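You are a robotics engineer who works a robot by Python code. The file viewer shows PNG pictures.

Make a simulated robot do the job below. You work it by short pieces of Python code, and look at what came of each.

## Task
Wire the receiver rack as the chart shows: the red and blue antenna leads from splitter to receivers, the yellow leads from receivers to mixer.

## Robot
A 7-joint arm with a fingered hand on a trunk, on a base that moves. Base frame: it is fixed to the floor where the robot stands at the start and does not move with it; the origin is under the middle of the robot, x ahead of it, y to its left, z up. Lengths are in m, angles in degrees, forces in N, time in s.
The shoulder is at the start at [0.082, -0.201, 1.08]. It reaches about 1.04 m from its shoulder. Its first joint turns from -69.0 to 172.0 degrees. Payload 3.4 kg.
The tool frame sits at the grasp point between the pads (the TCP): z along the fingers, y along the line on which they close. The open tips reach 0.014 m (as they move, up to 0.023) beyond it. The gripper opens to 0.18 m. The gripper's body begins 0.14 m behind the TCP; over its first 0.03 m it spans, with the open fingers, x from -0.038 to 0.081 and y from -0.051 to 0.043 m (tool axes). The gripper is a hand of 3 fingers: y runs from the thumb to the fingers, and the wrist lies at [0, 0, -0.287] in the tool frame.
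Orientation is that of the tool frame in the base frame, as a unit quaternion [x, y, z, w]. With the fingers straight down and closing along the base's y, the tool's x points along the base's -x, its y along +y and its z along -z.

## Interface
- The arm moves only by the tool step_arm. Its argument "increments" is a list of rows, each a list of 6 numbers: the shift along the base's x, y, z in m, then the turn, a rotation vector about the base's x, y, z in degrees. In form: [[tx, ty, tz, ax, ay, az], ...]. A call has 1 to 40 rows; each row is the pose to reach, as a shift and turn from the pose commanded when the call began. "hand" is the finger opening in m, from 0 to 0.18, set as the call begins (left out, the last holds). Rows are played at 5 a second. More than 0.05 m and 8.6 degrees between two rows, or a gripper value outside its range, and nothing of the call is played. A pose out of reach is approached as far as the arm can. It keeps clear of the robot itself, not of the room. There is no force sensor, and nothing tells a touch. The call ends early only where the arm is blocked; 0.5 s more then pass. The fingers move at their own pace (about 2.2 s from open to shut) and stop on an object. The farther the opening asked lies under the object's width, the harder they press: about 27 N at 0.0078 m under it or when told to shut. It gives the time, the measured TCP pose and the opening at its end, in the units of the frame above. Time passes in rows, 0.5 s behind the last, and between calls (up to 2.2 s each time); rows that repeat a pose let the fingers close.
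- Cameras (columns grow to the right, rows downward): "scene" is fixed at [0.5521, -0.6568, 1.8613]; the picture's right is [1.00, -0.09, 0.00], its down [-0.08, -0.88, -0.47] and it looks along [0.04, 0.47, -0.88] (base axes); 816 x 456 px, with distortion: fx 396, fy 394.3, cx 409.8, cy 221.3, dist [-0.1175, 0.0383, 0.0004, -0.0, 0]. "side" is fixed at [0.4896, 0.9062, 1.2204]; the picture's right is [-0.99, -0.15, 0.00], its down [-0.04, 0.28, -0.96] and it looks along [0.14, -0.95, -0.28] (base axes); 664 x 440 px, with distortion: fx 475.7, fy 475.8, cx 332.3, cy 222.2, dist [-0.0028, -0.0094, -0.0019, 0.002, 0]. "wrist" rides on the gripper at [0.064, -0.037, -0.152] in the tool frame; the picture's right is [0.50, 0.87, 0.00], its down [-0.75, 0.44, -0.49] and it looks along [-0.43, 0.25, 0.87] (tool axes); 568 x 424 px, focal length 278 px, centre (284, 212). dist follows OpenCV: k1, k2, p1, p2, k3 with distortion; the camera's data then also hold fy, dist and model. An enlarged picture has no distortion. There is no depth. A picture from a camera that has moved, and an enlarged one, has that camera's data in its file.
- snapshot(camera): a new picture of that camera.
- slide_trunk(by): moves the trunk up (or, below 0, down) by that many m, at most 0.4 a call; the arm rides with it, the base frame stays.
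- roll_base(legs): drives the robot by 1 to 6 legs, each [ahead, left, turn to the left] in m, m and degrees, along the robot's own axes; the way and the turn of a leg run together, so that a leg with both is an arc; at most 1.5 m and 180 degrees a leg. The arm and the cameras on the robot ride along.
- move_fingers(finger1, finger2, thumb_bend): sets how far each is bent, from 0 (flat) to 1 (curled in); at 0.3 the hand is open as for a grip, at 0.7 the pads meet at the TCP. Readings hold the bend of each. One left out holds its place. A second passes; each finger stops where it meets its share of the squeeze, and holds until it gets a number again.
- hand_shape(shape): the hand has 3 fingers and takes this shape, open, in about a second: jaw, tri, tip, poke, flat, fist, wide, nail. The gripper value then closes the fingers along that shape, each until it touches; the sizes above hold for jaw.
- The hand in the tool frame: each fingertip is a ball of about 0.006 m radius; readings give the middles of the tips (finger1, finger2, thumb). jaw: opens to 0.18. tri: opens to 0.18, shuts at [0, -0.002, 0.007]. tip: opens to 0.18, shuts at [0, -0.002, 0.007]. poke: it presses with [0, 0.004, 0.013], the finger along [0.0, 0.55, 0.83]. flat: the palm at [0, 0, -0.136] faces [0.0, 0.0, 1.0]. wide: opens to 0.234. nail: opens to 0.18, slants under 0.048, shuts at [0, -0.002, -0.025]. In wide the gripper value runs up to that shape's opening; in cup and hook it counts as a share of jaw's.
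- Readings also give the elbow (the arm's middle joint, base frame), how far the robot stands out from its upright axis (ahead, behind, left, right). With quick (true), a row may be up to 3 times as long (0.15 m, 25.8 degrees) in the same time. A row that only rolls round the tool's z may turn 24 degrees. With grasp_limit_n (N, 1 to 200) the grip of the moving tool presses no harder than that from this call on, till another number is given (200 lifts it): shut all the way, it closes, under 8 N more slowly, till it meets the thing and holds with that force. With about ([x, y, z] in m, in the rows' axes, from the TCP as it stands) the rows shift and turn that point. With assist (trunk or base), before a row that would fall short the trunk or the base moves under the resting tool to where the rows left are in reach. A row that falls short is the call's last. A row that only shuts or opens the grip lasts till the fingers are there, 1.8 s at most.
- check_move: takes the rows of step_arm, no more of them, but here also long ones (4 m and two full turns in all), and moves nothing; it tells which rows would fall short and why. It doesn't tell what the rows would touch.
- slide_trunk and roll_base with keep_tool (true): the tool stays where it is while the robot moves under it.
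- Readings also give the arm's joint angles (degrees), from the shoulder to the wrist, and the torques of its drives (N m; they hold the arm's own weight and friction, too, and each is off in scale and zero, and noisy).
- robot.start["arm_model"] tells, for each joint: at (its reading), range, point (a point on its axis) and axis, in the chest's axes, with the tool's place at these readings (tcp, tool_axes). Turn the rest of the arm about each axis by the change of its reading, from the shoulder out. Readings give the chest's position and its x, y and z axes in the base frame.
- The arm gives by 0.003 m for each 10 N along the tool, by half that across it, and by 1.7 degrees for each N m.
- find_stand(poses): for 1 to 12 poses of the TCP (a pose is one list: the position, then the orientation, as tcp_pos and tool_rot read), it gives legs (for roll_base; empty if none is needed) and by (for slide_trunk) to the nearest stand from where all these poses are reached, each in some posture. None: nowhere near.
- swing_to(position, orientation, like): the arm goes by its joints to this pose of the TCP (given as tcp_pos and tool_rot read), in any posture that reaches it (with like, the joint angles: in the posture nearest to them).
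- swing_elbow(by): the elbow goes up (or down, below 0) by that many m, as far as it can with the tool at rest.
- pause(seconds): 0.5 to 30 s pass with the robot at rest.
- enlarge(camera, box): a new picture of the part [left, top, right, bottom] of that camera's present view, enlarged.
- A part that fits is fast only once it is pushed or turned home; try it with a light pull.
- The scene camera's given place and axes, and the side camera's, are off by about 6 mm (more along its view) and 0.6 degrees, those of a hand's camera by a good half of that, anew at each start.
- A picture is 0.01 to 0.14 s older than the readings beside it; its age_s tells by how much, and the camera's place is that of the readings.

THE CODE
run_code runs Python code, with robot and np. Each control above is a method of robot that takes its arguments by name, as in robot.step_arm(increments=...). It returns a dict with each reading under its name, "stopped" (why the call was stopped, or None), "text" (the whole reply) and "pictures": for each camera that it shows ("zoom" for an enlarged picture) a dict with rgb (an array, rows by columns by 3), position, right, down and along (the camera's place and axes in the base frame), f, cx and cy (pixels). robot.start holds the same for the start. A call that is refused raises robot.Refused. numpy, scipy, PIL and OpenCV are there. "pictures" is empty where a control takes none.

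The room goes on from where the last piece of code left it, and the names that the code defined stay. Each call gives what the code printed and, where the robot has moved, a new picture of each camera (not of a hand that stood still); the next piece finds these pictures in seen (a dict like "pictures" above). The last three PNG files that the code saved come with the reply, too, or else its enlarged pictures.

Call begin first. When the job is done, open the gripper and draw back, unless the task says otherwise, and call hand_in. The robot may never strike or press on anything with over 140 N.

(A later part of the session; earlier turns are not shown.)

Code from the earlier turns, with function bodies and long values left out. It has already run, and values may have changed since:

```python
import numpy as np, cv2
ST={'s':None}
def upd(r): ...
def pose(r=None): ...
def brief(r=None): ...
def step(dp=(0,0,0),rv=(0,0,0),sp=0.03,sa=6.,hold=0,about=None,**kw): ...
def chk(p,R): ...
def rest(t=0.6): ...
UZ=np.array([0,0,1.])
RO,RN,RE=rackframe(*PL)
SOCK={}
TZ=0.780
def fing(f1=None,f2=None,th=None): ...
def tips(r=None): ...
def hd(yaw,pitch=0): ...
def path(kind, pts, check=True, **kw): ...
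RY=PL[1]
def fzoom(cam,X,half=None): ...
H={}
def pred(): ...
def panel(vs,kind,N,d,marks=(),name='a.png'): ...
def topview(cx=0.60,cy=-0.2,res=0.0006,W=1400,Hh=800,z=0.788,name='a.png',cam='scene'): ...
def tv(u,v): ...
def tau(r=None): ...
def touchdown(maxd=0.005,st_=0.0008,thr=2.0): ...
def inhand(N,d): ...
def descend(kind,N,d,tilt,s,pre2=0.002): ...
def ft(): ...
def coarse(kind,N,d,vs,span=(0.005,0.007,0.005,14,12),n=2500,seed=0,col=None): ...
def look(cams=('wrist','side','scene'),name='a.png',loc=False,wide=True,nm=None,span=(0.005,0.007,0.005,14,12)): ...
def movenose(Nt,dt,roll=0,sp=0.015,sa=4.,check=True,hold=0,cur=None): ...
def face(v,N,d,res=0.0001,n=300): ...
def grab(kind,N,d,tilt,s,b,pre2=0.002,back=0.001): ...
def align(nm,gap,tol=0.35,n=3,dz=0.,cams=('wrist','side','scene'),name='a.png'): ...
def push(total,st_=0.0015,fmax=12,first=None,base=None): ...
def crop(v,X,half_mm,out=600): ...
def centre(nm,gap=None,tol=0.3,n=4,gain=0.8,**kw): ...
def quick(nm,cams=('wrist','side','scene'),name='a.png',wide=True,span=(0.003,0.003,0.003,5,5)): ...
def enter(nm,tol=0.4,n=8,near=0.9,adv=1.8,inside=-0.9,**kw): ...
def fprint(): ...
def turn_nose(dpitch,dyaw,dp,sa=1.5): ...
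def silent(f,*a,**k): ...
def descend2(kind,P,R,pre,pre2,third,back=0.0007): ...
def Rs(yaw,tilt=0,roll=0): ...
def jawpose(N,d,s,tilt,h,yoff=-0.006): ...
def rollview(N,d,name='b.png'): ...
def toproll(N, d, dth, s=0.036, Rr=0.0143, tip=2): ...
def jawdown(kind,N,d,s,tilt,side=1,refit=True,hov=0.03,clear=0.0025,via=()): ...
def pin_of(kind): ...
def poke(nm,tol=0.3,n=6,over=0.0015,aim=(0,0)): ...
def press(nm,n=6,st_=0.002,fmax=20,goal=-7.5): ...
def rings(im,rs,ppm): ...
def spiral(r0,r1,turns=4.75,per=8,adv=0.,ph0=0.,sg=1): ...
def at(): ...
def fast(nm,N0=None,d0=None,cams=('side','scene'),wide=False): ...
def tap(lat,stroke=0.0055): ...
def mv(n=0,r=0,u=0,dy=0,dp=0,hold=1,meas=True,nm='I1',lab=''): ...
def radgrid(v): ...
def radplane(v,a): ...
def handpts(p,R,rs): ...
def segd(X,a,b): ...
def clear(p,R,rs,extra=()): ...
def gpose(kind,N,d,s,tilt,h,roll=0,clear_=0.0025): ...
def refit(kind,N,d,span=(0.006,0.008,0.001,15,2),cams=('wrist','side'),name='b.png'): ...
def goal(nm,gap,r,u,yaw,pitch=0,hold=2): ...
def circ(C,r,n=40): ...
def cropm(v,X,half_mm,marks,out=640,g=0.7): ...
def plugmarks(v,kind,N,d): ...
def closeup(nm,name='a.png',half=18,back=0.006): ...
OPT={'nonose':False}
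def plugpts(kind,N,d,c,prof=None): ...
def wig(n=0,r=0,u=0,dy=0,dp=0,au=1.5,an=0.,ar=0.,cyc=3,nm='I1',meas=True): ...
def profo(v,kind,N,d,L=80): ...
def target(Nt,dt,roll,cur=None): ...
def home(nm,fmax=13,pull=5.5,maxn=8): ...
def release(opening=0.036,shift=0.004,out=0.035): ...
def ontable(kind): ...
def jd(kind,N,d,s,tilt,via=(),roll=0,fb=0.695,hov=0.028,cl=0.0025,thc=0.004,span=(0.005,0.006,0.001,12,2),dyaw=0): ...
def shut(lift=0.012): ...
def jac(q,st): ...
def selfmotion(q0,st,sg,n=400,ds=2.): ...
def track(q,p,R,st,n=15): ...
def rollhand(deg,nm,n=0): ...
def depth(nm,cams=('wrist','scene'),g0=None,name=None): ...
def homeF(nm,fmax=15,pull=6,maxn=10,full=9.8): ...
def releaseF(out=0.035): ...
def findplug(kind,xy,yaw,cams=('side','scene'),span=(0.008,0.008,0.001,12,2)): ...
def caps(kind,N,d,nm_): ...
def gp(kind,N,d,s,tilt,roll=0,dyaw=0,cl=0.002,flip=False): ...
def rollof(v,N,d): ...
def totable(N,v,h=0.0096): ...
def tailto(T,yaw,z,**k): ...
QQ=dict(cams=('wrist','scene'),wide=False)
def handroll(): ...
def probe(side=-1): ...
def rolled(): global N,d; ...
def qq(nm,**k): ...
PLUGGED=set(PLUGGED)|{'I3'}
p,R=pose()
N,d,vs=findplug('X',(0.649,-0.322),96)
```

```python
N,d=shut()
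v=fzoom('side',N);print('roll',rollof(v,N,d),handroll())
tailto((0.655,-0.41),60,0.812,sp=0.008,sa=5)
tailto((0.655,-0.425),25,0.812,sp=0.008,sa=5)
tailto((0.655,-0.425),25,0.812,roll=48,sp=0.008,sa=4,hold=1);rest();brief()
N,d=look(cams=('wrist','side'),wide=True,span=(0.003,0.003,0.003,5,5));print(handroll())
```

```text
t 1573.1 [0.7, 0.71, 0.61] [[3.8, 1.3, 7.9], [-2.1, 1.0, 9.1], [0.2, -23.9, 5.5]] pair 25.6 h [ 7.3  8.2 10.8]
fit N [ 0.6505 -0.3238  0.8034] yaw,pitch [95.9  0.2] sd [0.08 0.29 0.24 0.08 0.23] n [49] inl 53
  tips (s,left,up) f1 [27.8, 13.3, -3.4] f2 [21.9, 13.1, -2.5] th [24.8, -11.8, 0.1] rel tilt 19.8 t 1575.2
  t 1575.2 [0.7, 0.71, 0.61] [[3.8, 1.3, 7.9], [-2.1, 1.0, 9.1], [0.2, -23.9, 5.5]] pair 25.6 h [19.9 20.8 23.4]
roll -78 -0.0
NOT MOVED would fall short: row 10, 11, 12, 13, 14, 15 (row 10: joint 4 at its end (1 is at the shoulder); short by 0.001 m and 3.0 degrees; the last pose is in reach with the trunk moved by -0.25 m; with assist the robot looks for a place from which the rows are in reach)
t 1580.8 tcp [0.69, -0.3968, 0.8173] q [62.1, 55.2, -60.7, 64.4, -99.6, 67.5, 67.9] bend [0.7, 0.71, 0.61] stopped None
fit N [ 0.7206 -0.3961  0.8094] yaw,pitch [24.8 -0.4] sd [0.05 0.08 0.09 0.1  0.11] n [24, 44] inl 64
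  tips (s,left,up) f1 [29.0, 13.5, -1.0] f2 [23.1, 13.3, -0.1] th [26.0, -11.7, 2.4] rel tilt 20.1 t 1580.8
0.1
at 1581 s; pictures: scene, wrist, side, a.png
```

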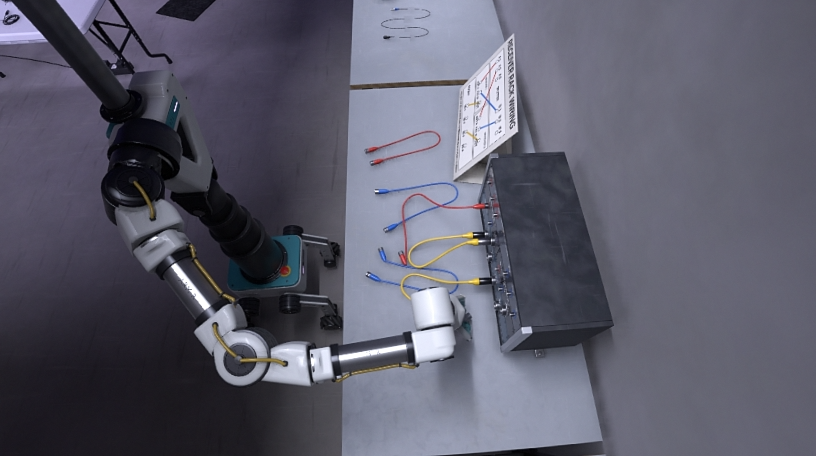

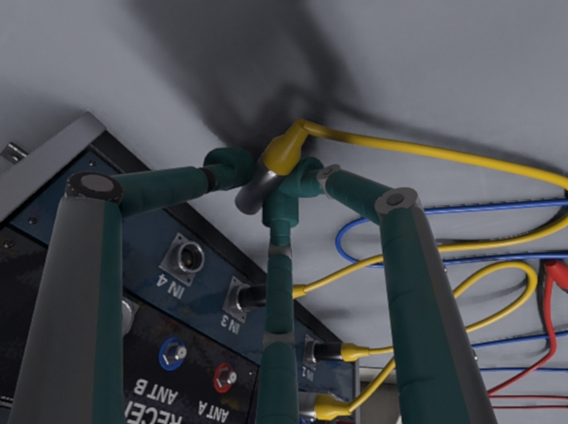

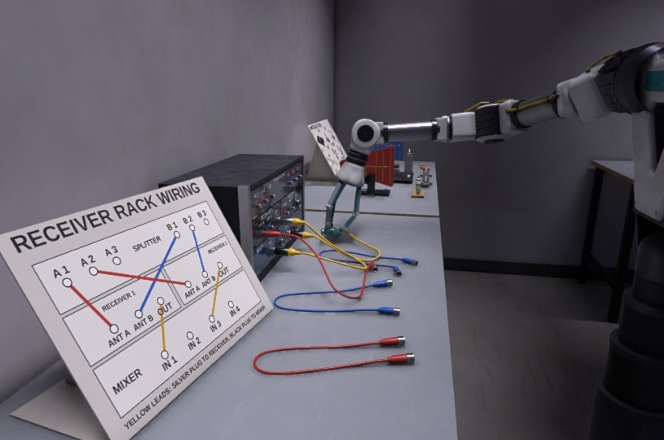

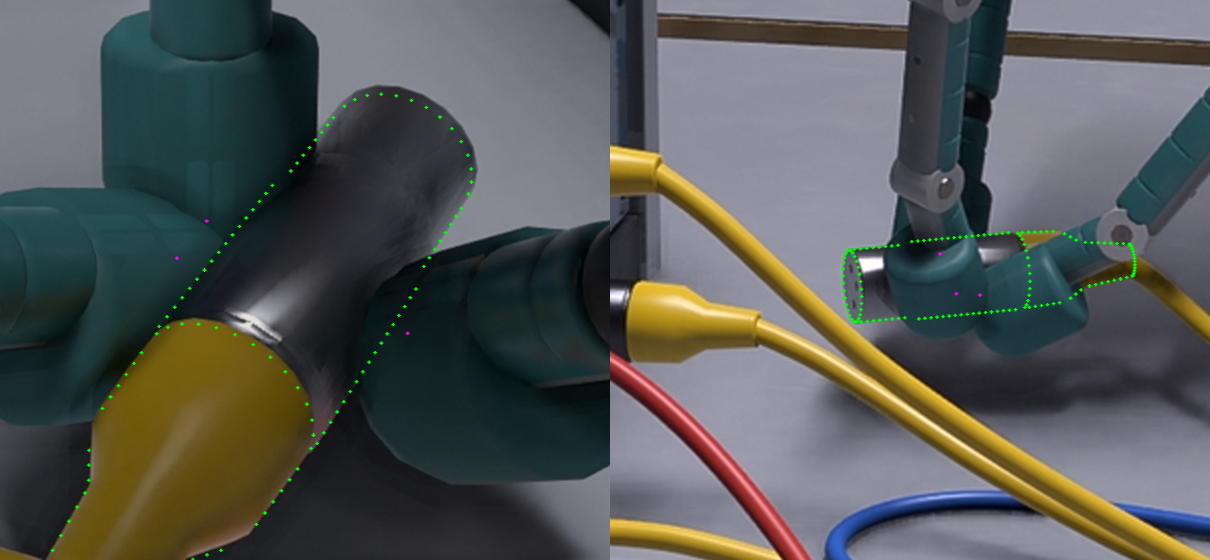

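```python
tailto((0.665,-0.435),48,0.80,sp=0.006,sa=5,hold=1);rest()
touchdown(0.014);step([0,0,0.0008],hold=1)
N,d=pred();print('plug h',N[2]-TZ);N[2]=TZ+0.0096;Ns,ds=N.copy(),d.copy();lat=np.cross(UZ,d)
fing(0.68,0.68,0.585);ft();step([0,0,0.001]);rest();rolled()
step([0,0,0.022],sp=0.004);rest();rolled()
v=fzoom('side',N);print('roll',rollof(v,N,d));rollview(N,d,'a.png')
```

```text
down 12.8 F [1.9 0.5 2.5] tips h [ 7.9  8.8 12.2]
plug h 0.00901330218656482
  t 1593.3 [0.67, 0.68, 0.58] [[9.5, 6.1, 8.9], [-8.5, 5.1, 7.1], [-0.7, -29.2, 5.2]] pair 36.9 h [ 7.8 15.7 14.8]
left -7.0 deg -42 heading 61.4   tips (s,left,up) f1 [24.1, 17.3, -1.1] f2 [11.1, 19.7, 5.2] th [27.2, -12.5, 4.7] rel tilt 20.3 t 1594.8
left -3.9 deg -24 heading 67.6   tips (s,left,up) f1 [23.3, 20.9, 20.2] f2 [7.6, 14.7, 25.1] th [27.6, -19.4, 22.4] rel tilt 18.0 t 1597.8
roll 78
at 1598 s; pictures: scene, wrist, side, b.png, a.png
```

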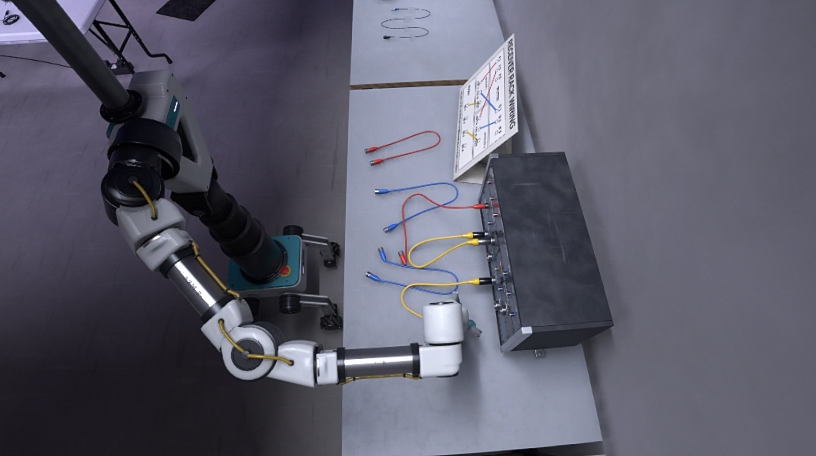

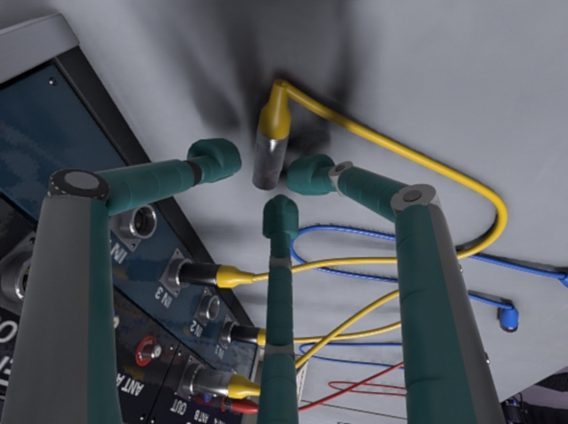

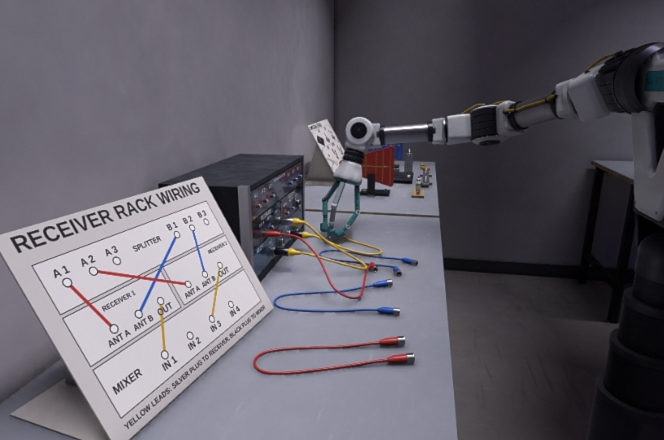

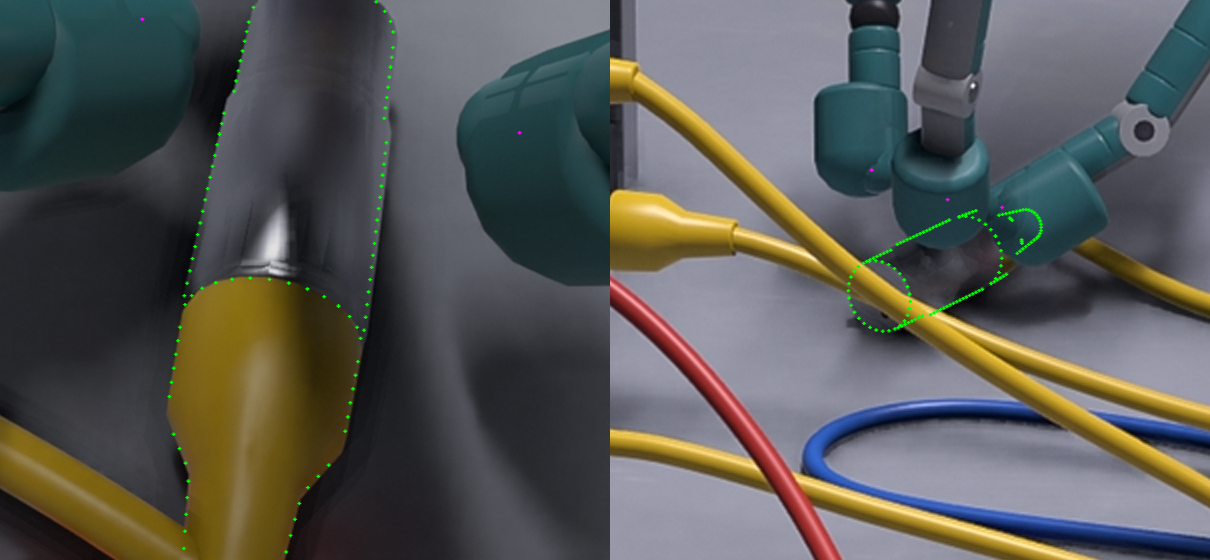

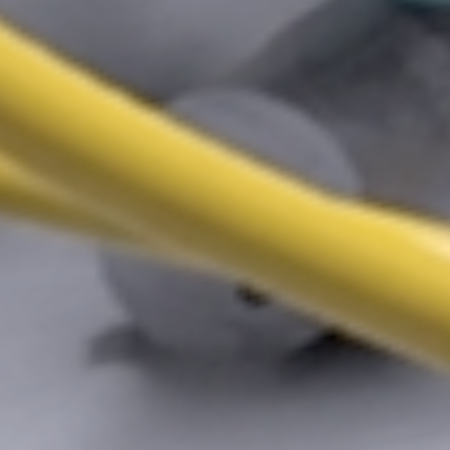

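```python
Ns,ds=N.copy(),d.copy();lat=np.cross(UZ,d)
step([0,0,0.006],[0,0,15],sp=0.003,sa=4,hold=1);rest();rolled()
N0_=N.copy();N=toproll(N,d,85,s=0.032);N=N0_-lat*0.010
step([0,0,0.012],sp=0.004);step(lat*0.01+[0,0,0.01],sp=0.01,hold=1);rest(1);x=rolled()
v=fzoom('side',N);print('roll',rollof(v,N,d));rollview(N,d,'a.png')
```

```text
left 0.4 deg 3 heading 67.3   tips (s,left,up) f1 [25.8, 21.2, 26.6] f2 [9.1, 19.4, 31.5] th [19.3, -18.8, 28.7] rel tilt 19.0 t 1600.1
left -22.3 deg -133 heading 51.2   tips (s,left,up) f1 [50.4, 45.0, 38.4] f2 [33.9, 47.8, 43.5] th [33.1, 8.3, 40.5] rel tilt 19.2 t 1610.3
roll -114
at 1610 s; pictures: scene, wrist, side, b.png, a.png
```

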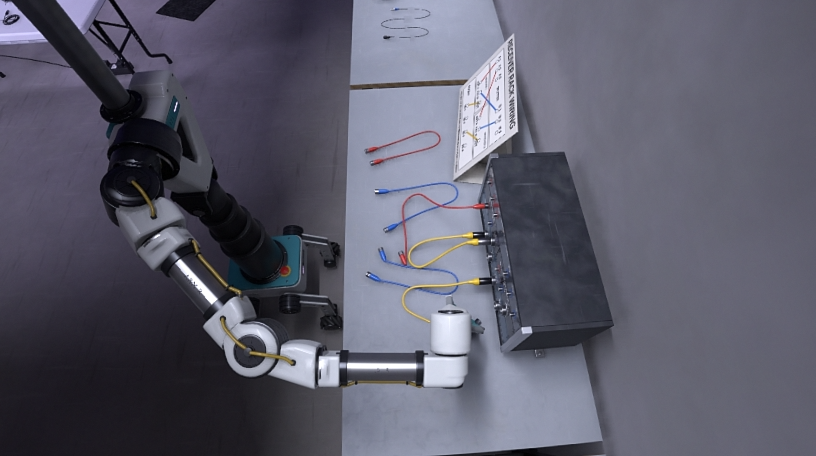

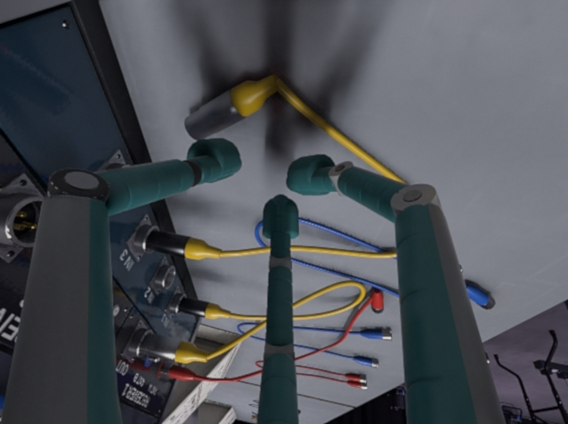

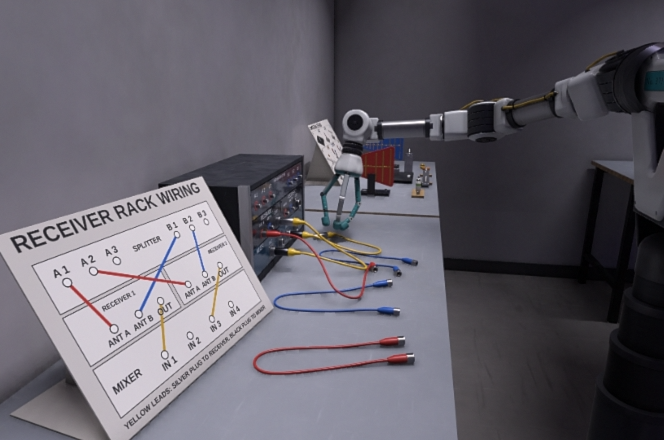

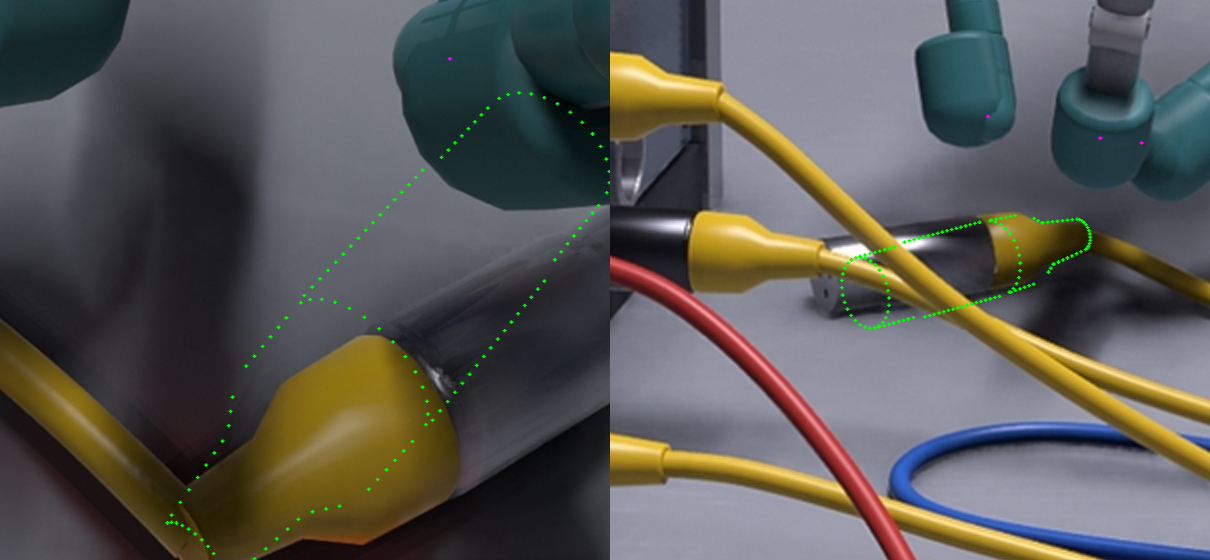

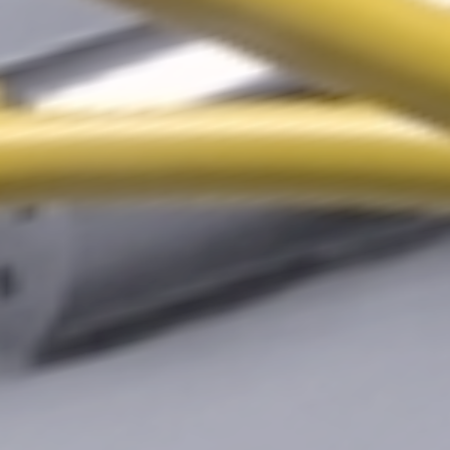

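```python
N,d,vs=findplug('X',(0.735,-0.41),33,cams=('wrist','side'),span=(0.008,0.008,0.001,12,2));panel(vs,'X',N,d,[tips()],'b.png')
v=fzoom('side',N);print('roll',rollof(v,N,d));rollview(N,d,'a.png')
```

```text
fit N [ 0.747  -0.409   0.7886] yaw,pitch [34.   0.2] sd [0.05 0.05 0.06 0.07 0.08] n [70, 72] inl 120
roll -30
at 1610 s; pictures: b.png, a.png
```

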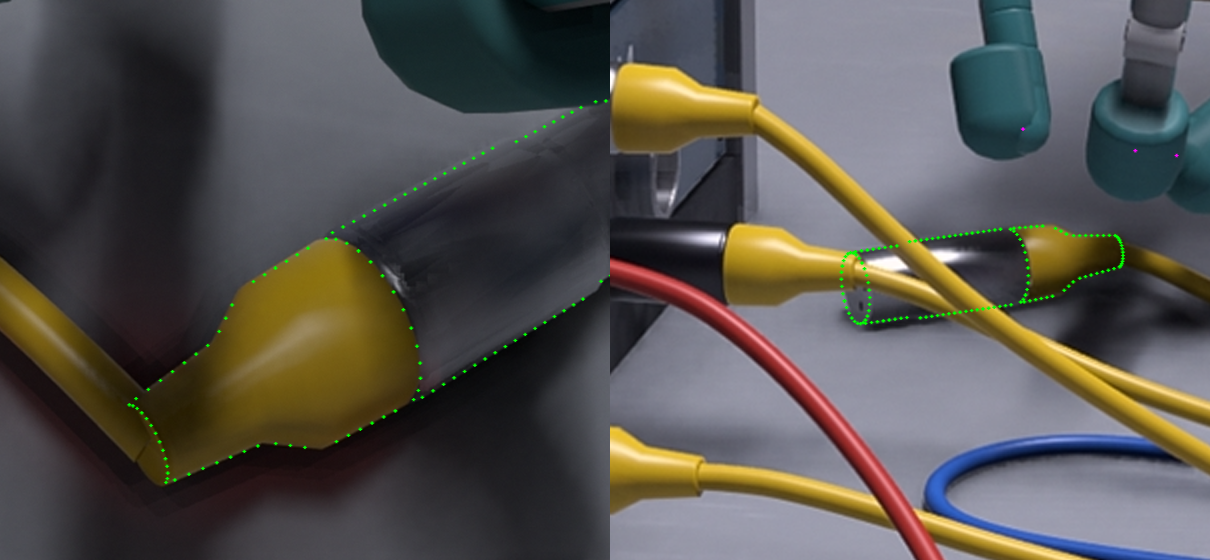

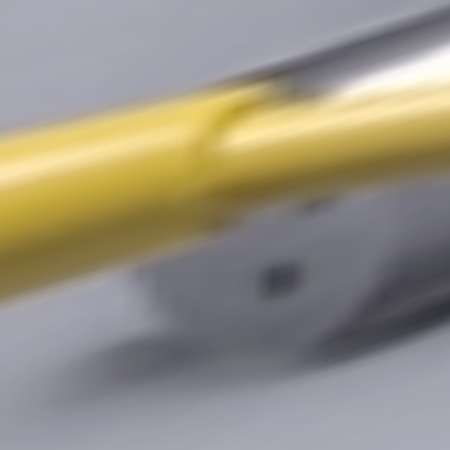

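```python
r=jd('X',N,d,0.041,23,fb=0.685,hov=0.028)
N,d=r
if abs((tips()[2]-N)@np.cross(UZ,d))>0.0145 and (tips()[:,2]-TZ).min()<0.012:
    N,d=shut()
    tailto((0.68,-0.45),34,0.83,sp=0.01)
    tailto((0.665,-0.45),85,0.86,sp=0.01,sa=5,hold=1);rest();brief()
    N,d=look(cams=('wrist','side'),wide=True,span=(0.003,0.003,0.003,5,5))
    v=fzoom('side',N);print('roll',rollof(v,N,d),'hand',handroll());rollview(N,d,'b.png')
```

```text
t 1614.2 tcp [0.7044, -0.4218, 0.8264] q [61.8, 54.8, -58.1, 56.8, -93.3, 67.3, 50.2] bend [0.68, 0.68, 0.57] stopped None
fit N [ 0.7459 -0.4102  0.7912] yaw,pitch [34.2 -0.4] sd [0.22 0.19 0.23 0.06 0.23] n [88] inl 92
down 4.0 F [0.  0.3 2.2] tips h [ 7.3 14.4 11.4]
fit N [ 0.7463 -0.4091  0.791 ] yaw,pitch [32.6 -0. ] sd [0.26 0.22 0.22 0.07 0.2 ] n [91] inl 94
  tips (s,left,up) f1 [51.8, 17.1, -3.7] f2 [34.2, 16.9, 3.2] th [40.1, -23.8, 0.1] rel tilt 23.3 t 1621.3
  t 1624.0 [0.71, 0.71, 0.61] [[4.2, 1.9, 7.6], [-3.8, 1.4, 8.2], [-0.2, -22.8, 5.0]] pair 25.2 h [ 8.  10.6 12.2]
fit N [ 0.7477 -0.4098  0.802 ] yaw,pitch [31.8 -0.6] sd [0.32 0.26 0.25 0.07 0.2 ] n [56] inl 61
  tips (s,left,up) f1 [47.3, 14.2, -2.3] f2 [39.7, 14.0, 0.4] th [43.3, -10.4, 1.9] rel tilt 23.9 t 1626.1
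  t 1626.1 [0.71, 0.71, 0.61] [[4.2, 1.9, 7.6], [-3.8, 1.4, 8.2], [-0.2, -22.8, 5.0]] pair 25.2 h [20.3 22.9 24.5]
t 1631.4 tcp [0.6557, -0.4238, 0.8653] q [70.5, 48.4, -58.9, 36.5, -86.7, 92.0, -13.0] bend [0.71, 0.71, 0.61] stopped None
fit N [ 0.6702 -0.3753  0.8581] yaw,pitch [85.1  0.9] sd [0.07 0.11 0.08 0.08 0.13] n [37, 16] inl 55
  tips (s,left,up) f1 [50.4, 12.2, -0.6] f2 [42.8, 12.0, 2.0] th [46.5, -12.4, 3.4] rel tilt 23.1 t 1631.4
roll -70 hand 0.2
at 1631 s; pictures: scene, wrist, side, a.png, b.png
```

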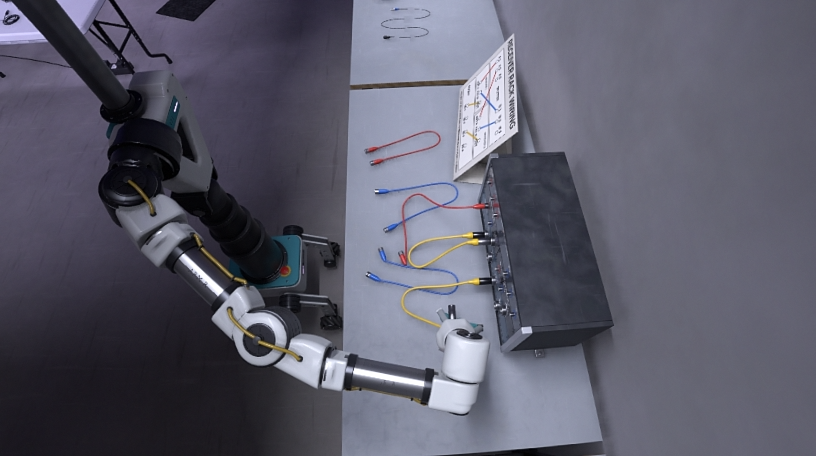

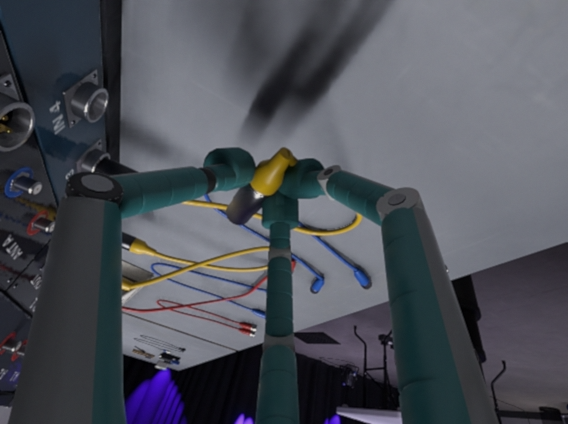

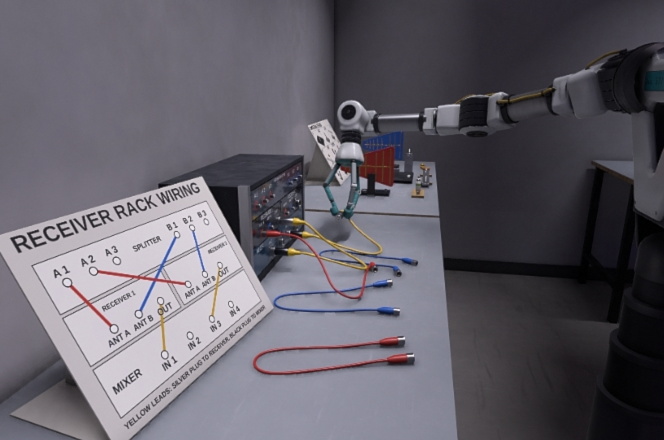

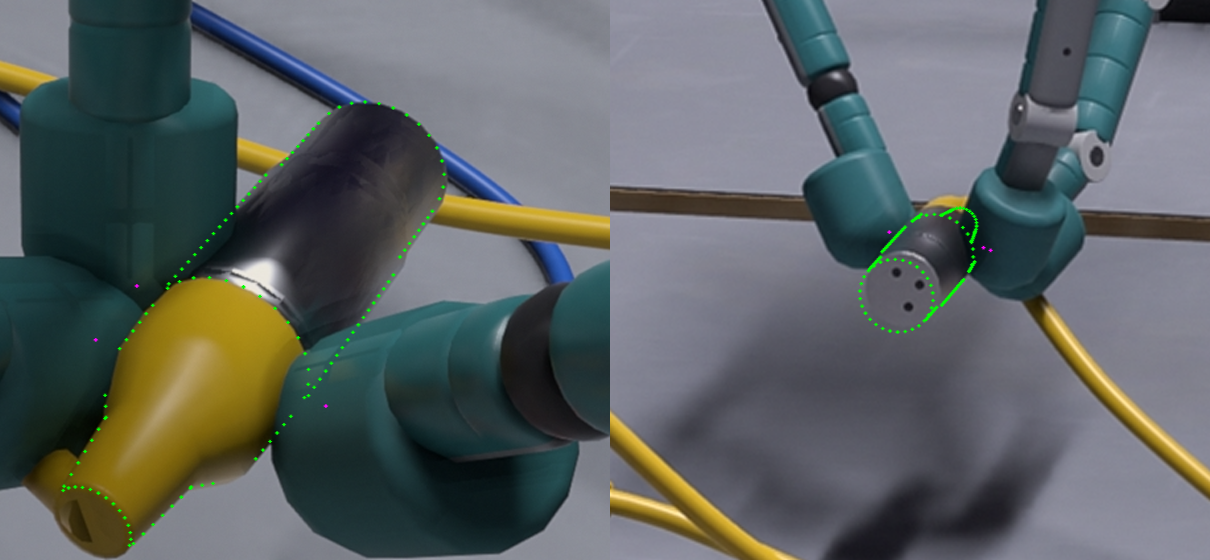

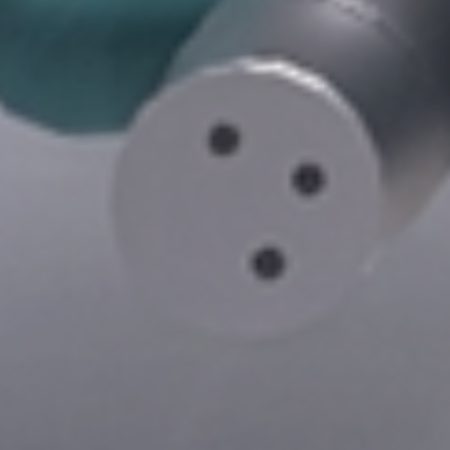

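```python
nm='R2O'
tailto((0.66,-0.42),10,0.87,sp=0.01,sa=5)
movenose(SOCK[nm]-RN*0.04+UZ*0.0,hd(RY-14),roll=20,sp=0.008,sa=4,hold=1);brief()
r=upd(robot.slide_trunk(by=-0.17,keep_tool=True));brief();print({k:ST['s'][k] for k in ST['s'] if 'chest' in k or 'elbow' in k})
for ro,g,yw in ((70.7,0.0125,0),(70.7,0,-15)):
    p,R=target(SOCK[nm]+RN*g,hd(RY+yw),ro-handroll());P=handpts(p,R,(0.003,0.005,0.02));print(ro,clear(p,R,(0.003,0.005,0.02)),'table',round(((P[:,2]-P[:,3]).min()-TZ)*1e3,1),chk(p,R))
```

```text
t 1637.9 tcp [0.6998, -0.3887, 0.8998] q [61.7, 62.2, -56.1, 75.7, -97.2, 62.5, 115.4] bend [0.71, 0.71, 0.61] stopped None
t 1641.0 tcp [0.6994, -0.3889, 0.8999] q [82.4, 68.9, -46.6, 87.6, -94.9, 82.0, 122.7] bend [0.71, 0.71, 0.61] stopped None
{'elbow': [0.2472, -0.55, 1.0147], 'chest position': [0.0782, -0.0054, 1.0612], 'chest axes': [[0.9686, 0.0015, -0.2486], [0.0, 1.0, 0.006], [0.2486, -0.0058, 0.9686]]}
70.7 {'R2O': 14.3, 'rack': 21.4, 'B3': 24.8, 'B2': 46.1} table 75.5 every row is in reach
fingertips at the last pose, as now bent (base frame): [[0.75, -0.404, 0.9], [0.756, -0.406, 0.9], [0.753, -0.415, 0.878]]
70.7 {'R2O': 25.2, 'rack': 34.5, 'B3': 40.6, 'R2B': 47.1} table 75.5 every row is in reach
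fingertips at the last pose, as now bent (base frame): [[0.74, -0.39, 0.9], [0.746, -0.394, 0.9], [0.741, -0.402, 0.878]]
at 1641 s; pictures: scene, wrist, side
```

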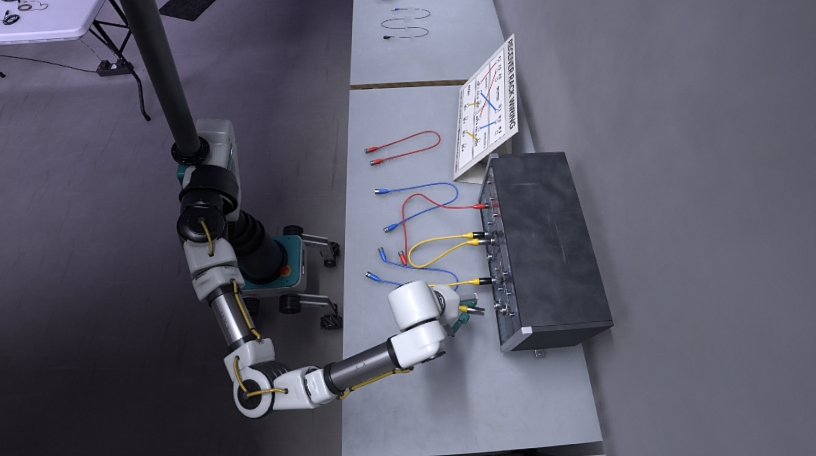

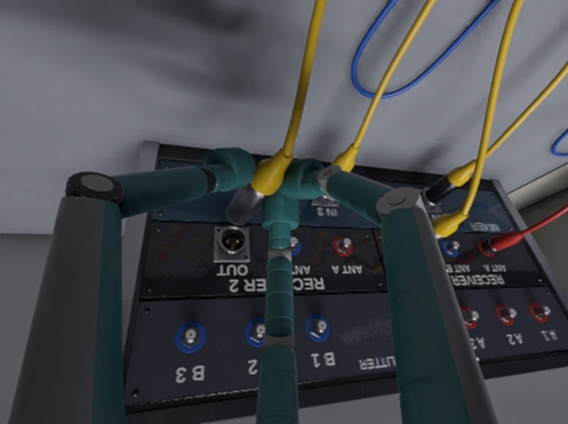

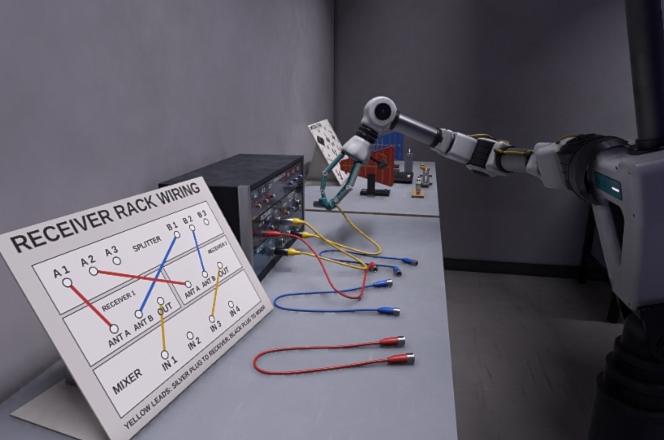

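```python
for ro in (40,56):
    movenose(SOCK[nm]-RN*0.03,hd(RY-15),roll=ro-handroll(),sp=0.006,sa=3,hold=1);brief();print(ST['s']['elbow'])
if ST['s']['elbow'][2]>0.90:
    movenose(SOCK[nm]-RN*0.016,hd(RY-15),roll=70.7-handroll(),sp=0.006,sa=3,hold=1);brief();print(ST['s']['elbow'])
QQ['cams']=('wrist','side','scene');OPT['nonose']=False
e=qq(nm,wide=True);print(handroll())
```

```text
t 1643.1 tcp [0.7102, -0.3911, 0.9008] q [68.6, 74.0, -40.9, 83.1, -74.0, 65.6, 114.6] bend [0.71, 0.71, 0.61] stopped None
[0.2086, -0.5644, 1.0017]
t 1645.1 tcp [0.7106, -0.3954, 0.9042] q [52.9, 76.9, -35.1, 81.5, -51.2, 54.8, 101.4] bend [0.71, 0.71, 0.61] stopped None
[0.1788, -0.5696, 0.9919]
t 1646.9 tcp [0.7221, -0.3978, 0.8991] q [42.2, 72.2, -28.5, 76.9, -34.7, 53.4, 89.4] bend [0.71, 0.71, 0.61] stopped None
[0.1817, -0.5605, 0.9537]
    {'right': 0.33, 'up': -2.86, 'gap': 18.43, 'yaw': -13.8, 'pitch': -0.5} [36, 43, 39] inl 111 | f1  [48.3, 7.8, 11.5] tilt 24.5
70.7
at 1647 s; pictures: scene, wrist, side, a.png
```

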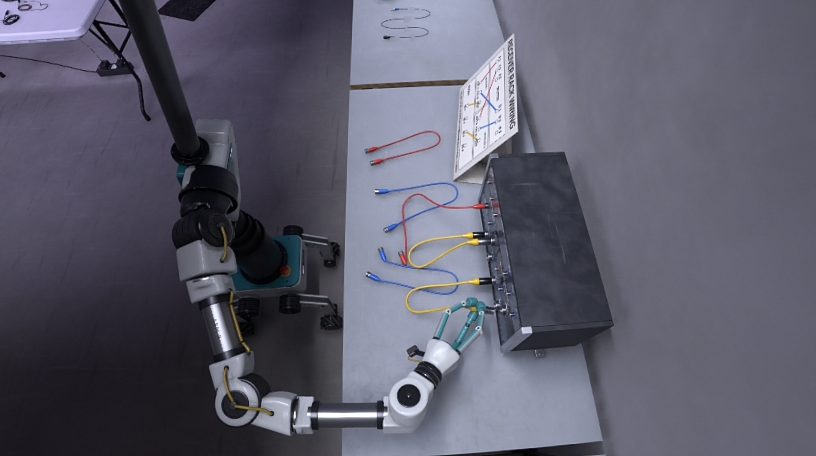

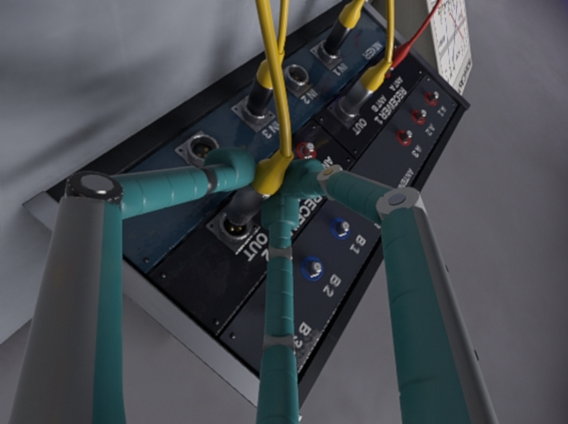

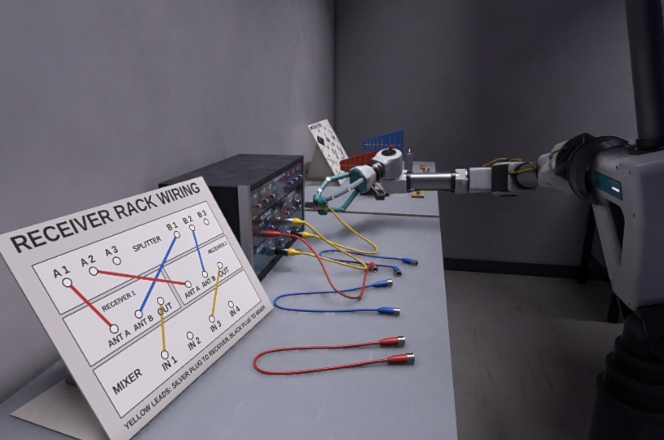

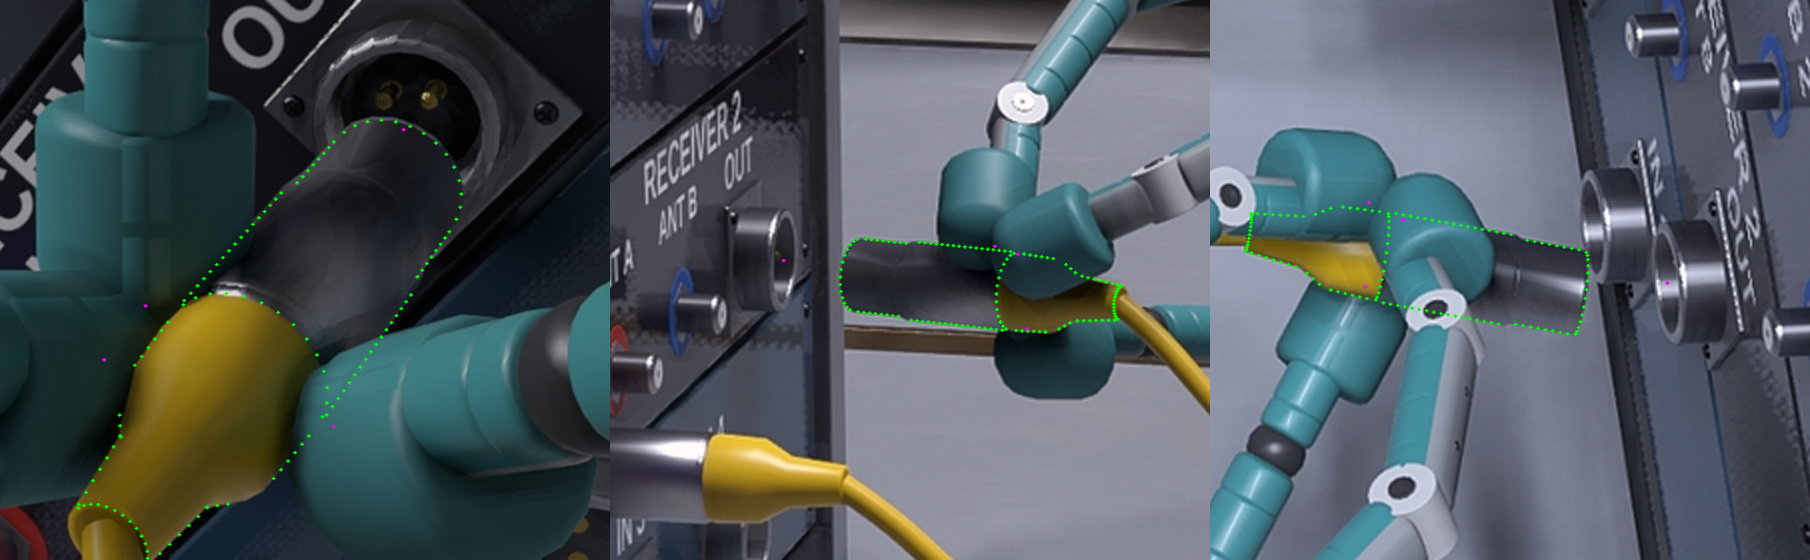

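```python
e=goal(nm,7,1.2,-0.1,-15)
e=goal(nm,3.8,1.2,-0.1,-15);H['t0']=tau()
e=mv(n=e['gap']-2.0,r=1.3-e['right'],u=-0.1-e['up'],nm=nm)
e=mv(n=e['gap']-0.8,r=1.0-e['right'],u=-0.1-e['up'],nm=nm)
e=mv(n=e['gap']-0.3,r=-1.0-e['right'],nm=nm)
e=mv(n=1.3,nm=nm)
closeup(nm,'b.png')
```

```text
goal (7, 1.2, -0.1, -15)    {'right': 1.44, 'up': 0.18, 'gap': 7.68, 'yaw': -14.9, 'pitch': 0.4} [33, 43, 34] inl 92 | f1  [47.6, 6.8, 11.7] tilt 24.5
goal (3.8, 1.2, -0.1, -15)    {'right': 0.75, 'up': -0.18, 'gap': 3.54, 'yaw': -14.7, 'pitch': -0.3} [35, 46, 40] inl 102 | f1  [47.7, 6.9, 12.4] tilt 24.8
 (np.float64(1.54), np.float64(0.55), np.float64(0.07999999999999999), 0, 0) [-0.3  0.2  0.3]    {'right': 0.8, 'up': 0.01, 'gap': 2.27, 'yaw': -14.7, 'pitch': -0.4} [39, 44, 31] inl 100 | f1  [48.2, 6.9, 11.8] tilt 24.8
 (np.float64(1.47), np.float64(0.19999999999999996), np.float64(-0.11), 0, 0) [0.4 0.6 0.2]    {'right': 1.71, 'up': -0.48, 'gap': 0.9, 'yaw': -14.7, 'pitch': -0.4} [33, 40, 32] inl 92 | f1  [47.4, 6.9, 11.6] tilt 24.8
 (np.float64(0.6000000000000001), np.float64(-2.71), 0, 0, 0) [1.5 1.3 0.1]    {'right': 0.45, 'up': 0.06, 'gap': 0.35, 'yaw': -16.4, 'pitch': -0.1} [34, 44, 26] inl 84 | f1  [47.9, 7.6, 12.2] tilt 23.1
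 (1.3, 0, 0, 0, 0) [1.4 1.  0. ]    {'right': 0.89, 'up': -0.05, 'gap': -0.7, 'yaw': -16.6, 'pitch': -0.4} [35, 36, 26] inl 82 | f1  [48.1, 7.3, 13.5] tilt 23.0
at 1656 s; pictures: scene, wrist, side, a.png, b.png
```

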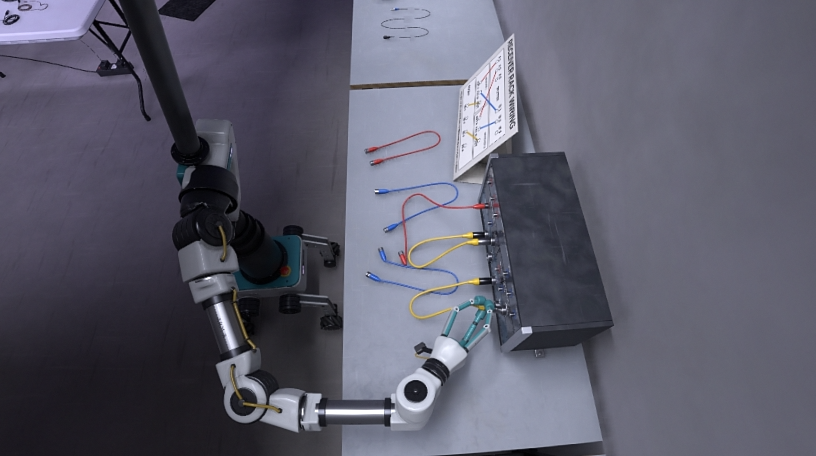

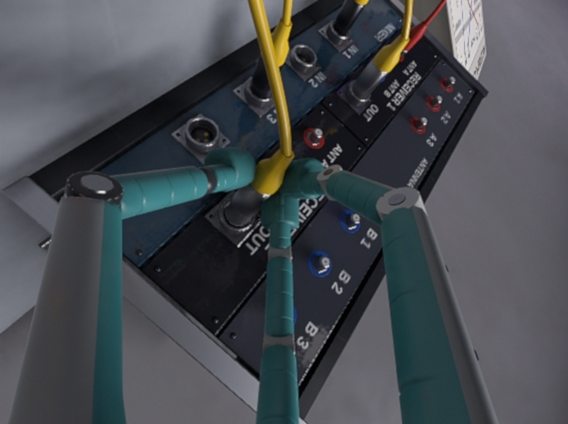

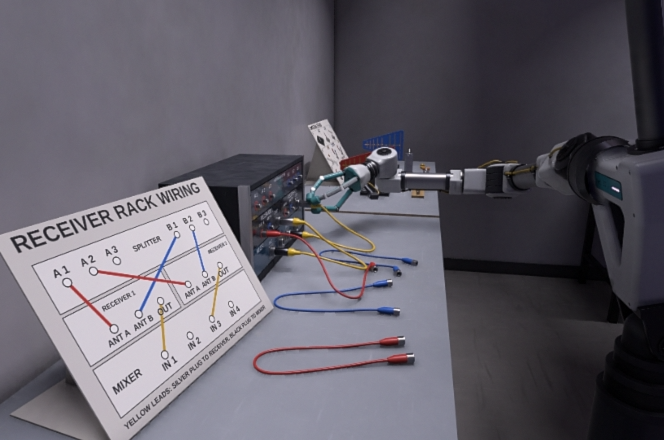

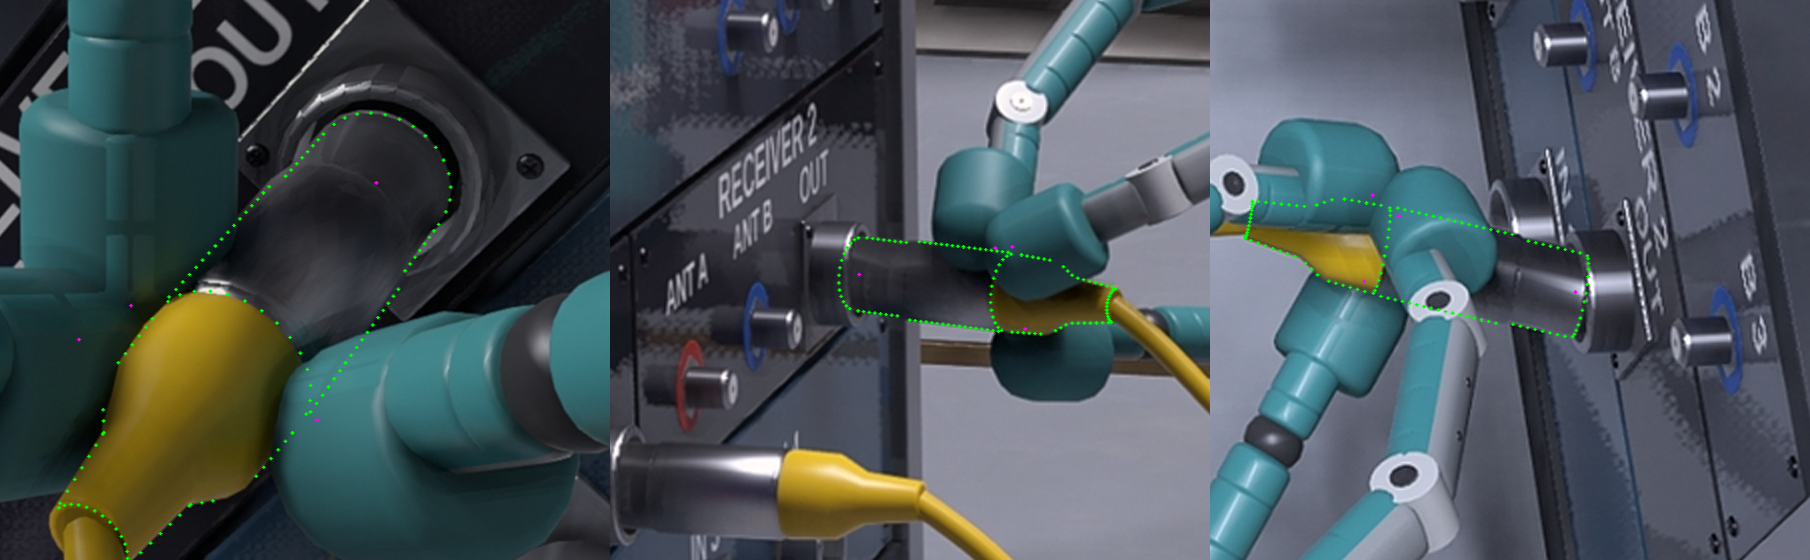

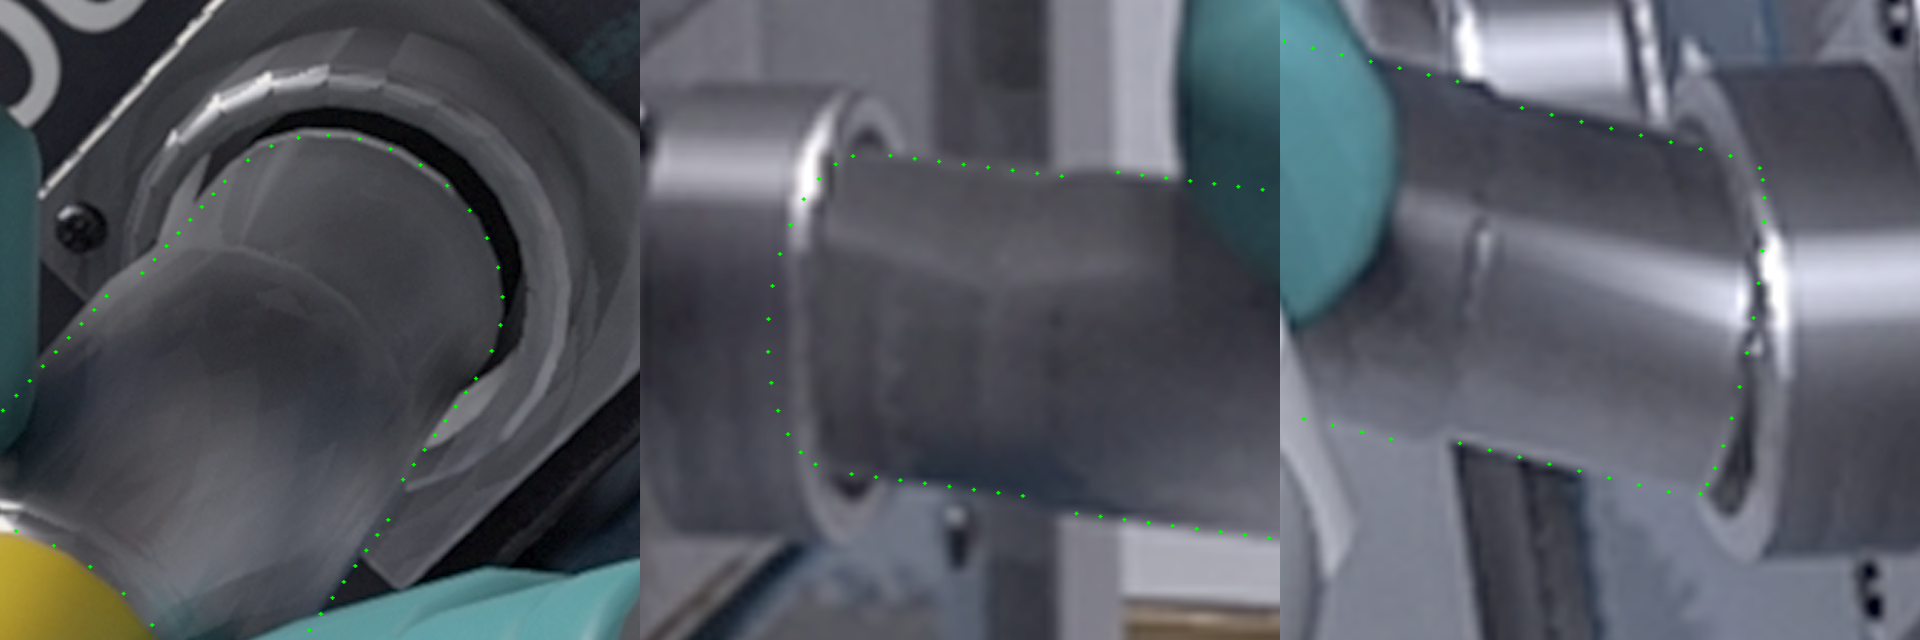

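```python
QQ['min']=60
e=mv(n=0.8,r=-0.4,dy=5,nm=nm)
OPT['nonose']=True
e=mv(n=0.6,r=-0.2,dy=4,nm=nm)
e=mv(n=0.8,dy=3,nm=nm)
e=mv(n=1.0,dy=3,r=0.8,nm=nm)
closeup(nm,'b.png');brief()
```

```text
(0.8, -0.4, 0, 5, 0) [ 1.2  2.5 -0.3]    {'right': 0.62, 'up': 0.1, 'gap': -1.06, 'yaw': -12.6, 'pitch': -0.6} [34, 37, 30] inl 76 | f1  [48.2, 6.2, 12.8] tilt 22.5
 (0.6, -0.2, 0, 4, 0) [1.4 4.  0.3]    {'right': 0.27, 'up': -0.06, 'gap': -1.87, 'yaw': -9.0, 'pitch': -0.3} [31, 30, 19] inl 77 | f1  [48.4, 6.6, 13.6] tilt 21.8
 (0.8, 0, 0, 3, 0) [1.6 5.3 0.1]    {'right': 0.25, 'up': 0.0, 'gap': -2.56, 'yaw': -5.4, 'pitch': -0.6} [29, 31, 15] inl 72 | f1  [47.1, 6.5, 13.4] tilt 22.3
 (1.0, 0.8, 0, 3, 0) [2.5 6.5 0.4]    {'right': -0.03, 'up': 0.1, 'gap': -4.28, 'yaw': -1.0, 'pitch': -0.8} [35, 32, 22] inl 83 | f1  [47.5, 6.2, 13.7] tilt 23.7
t 1661.6 tcp [0.7437, -0.4102, 0.9028] q [66.5, 59.3, -39.7, 48.5, -42.0, 81.3, 82.3] bend [0.71, 0.71, 0.61] stopped None
at 1662 s; pictures: scene, wrist, side, a.png, b.png
```

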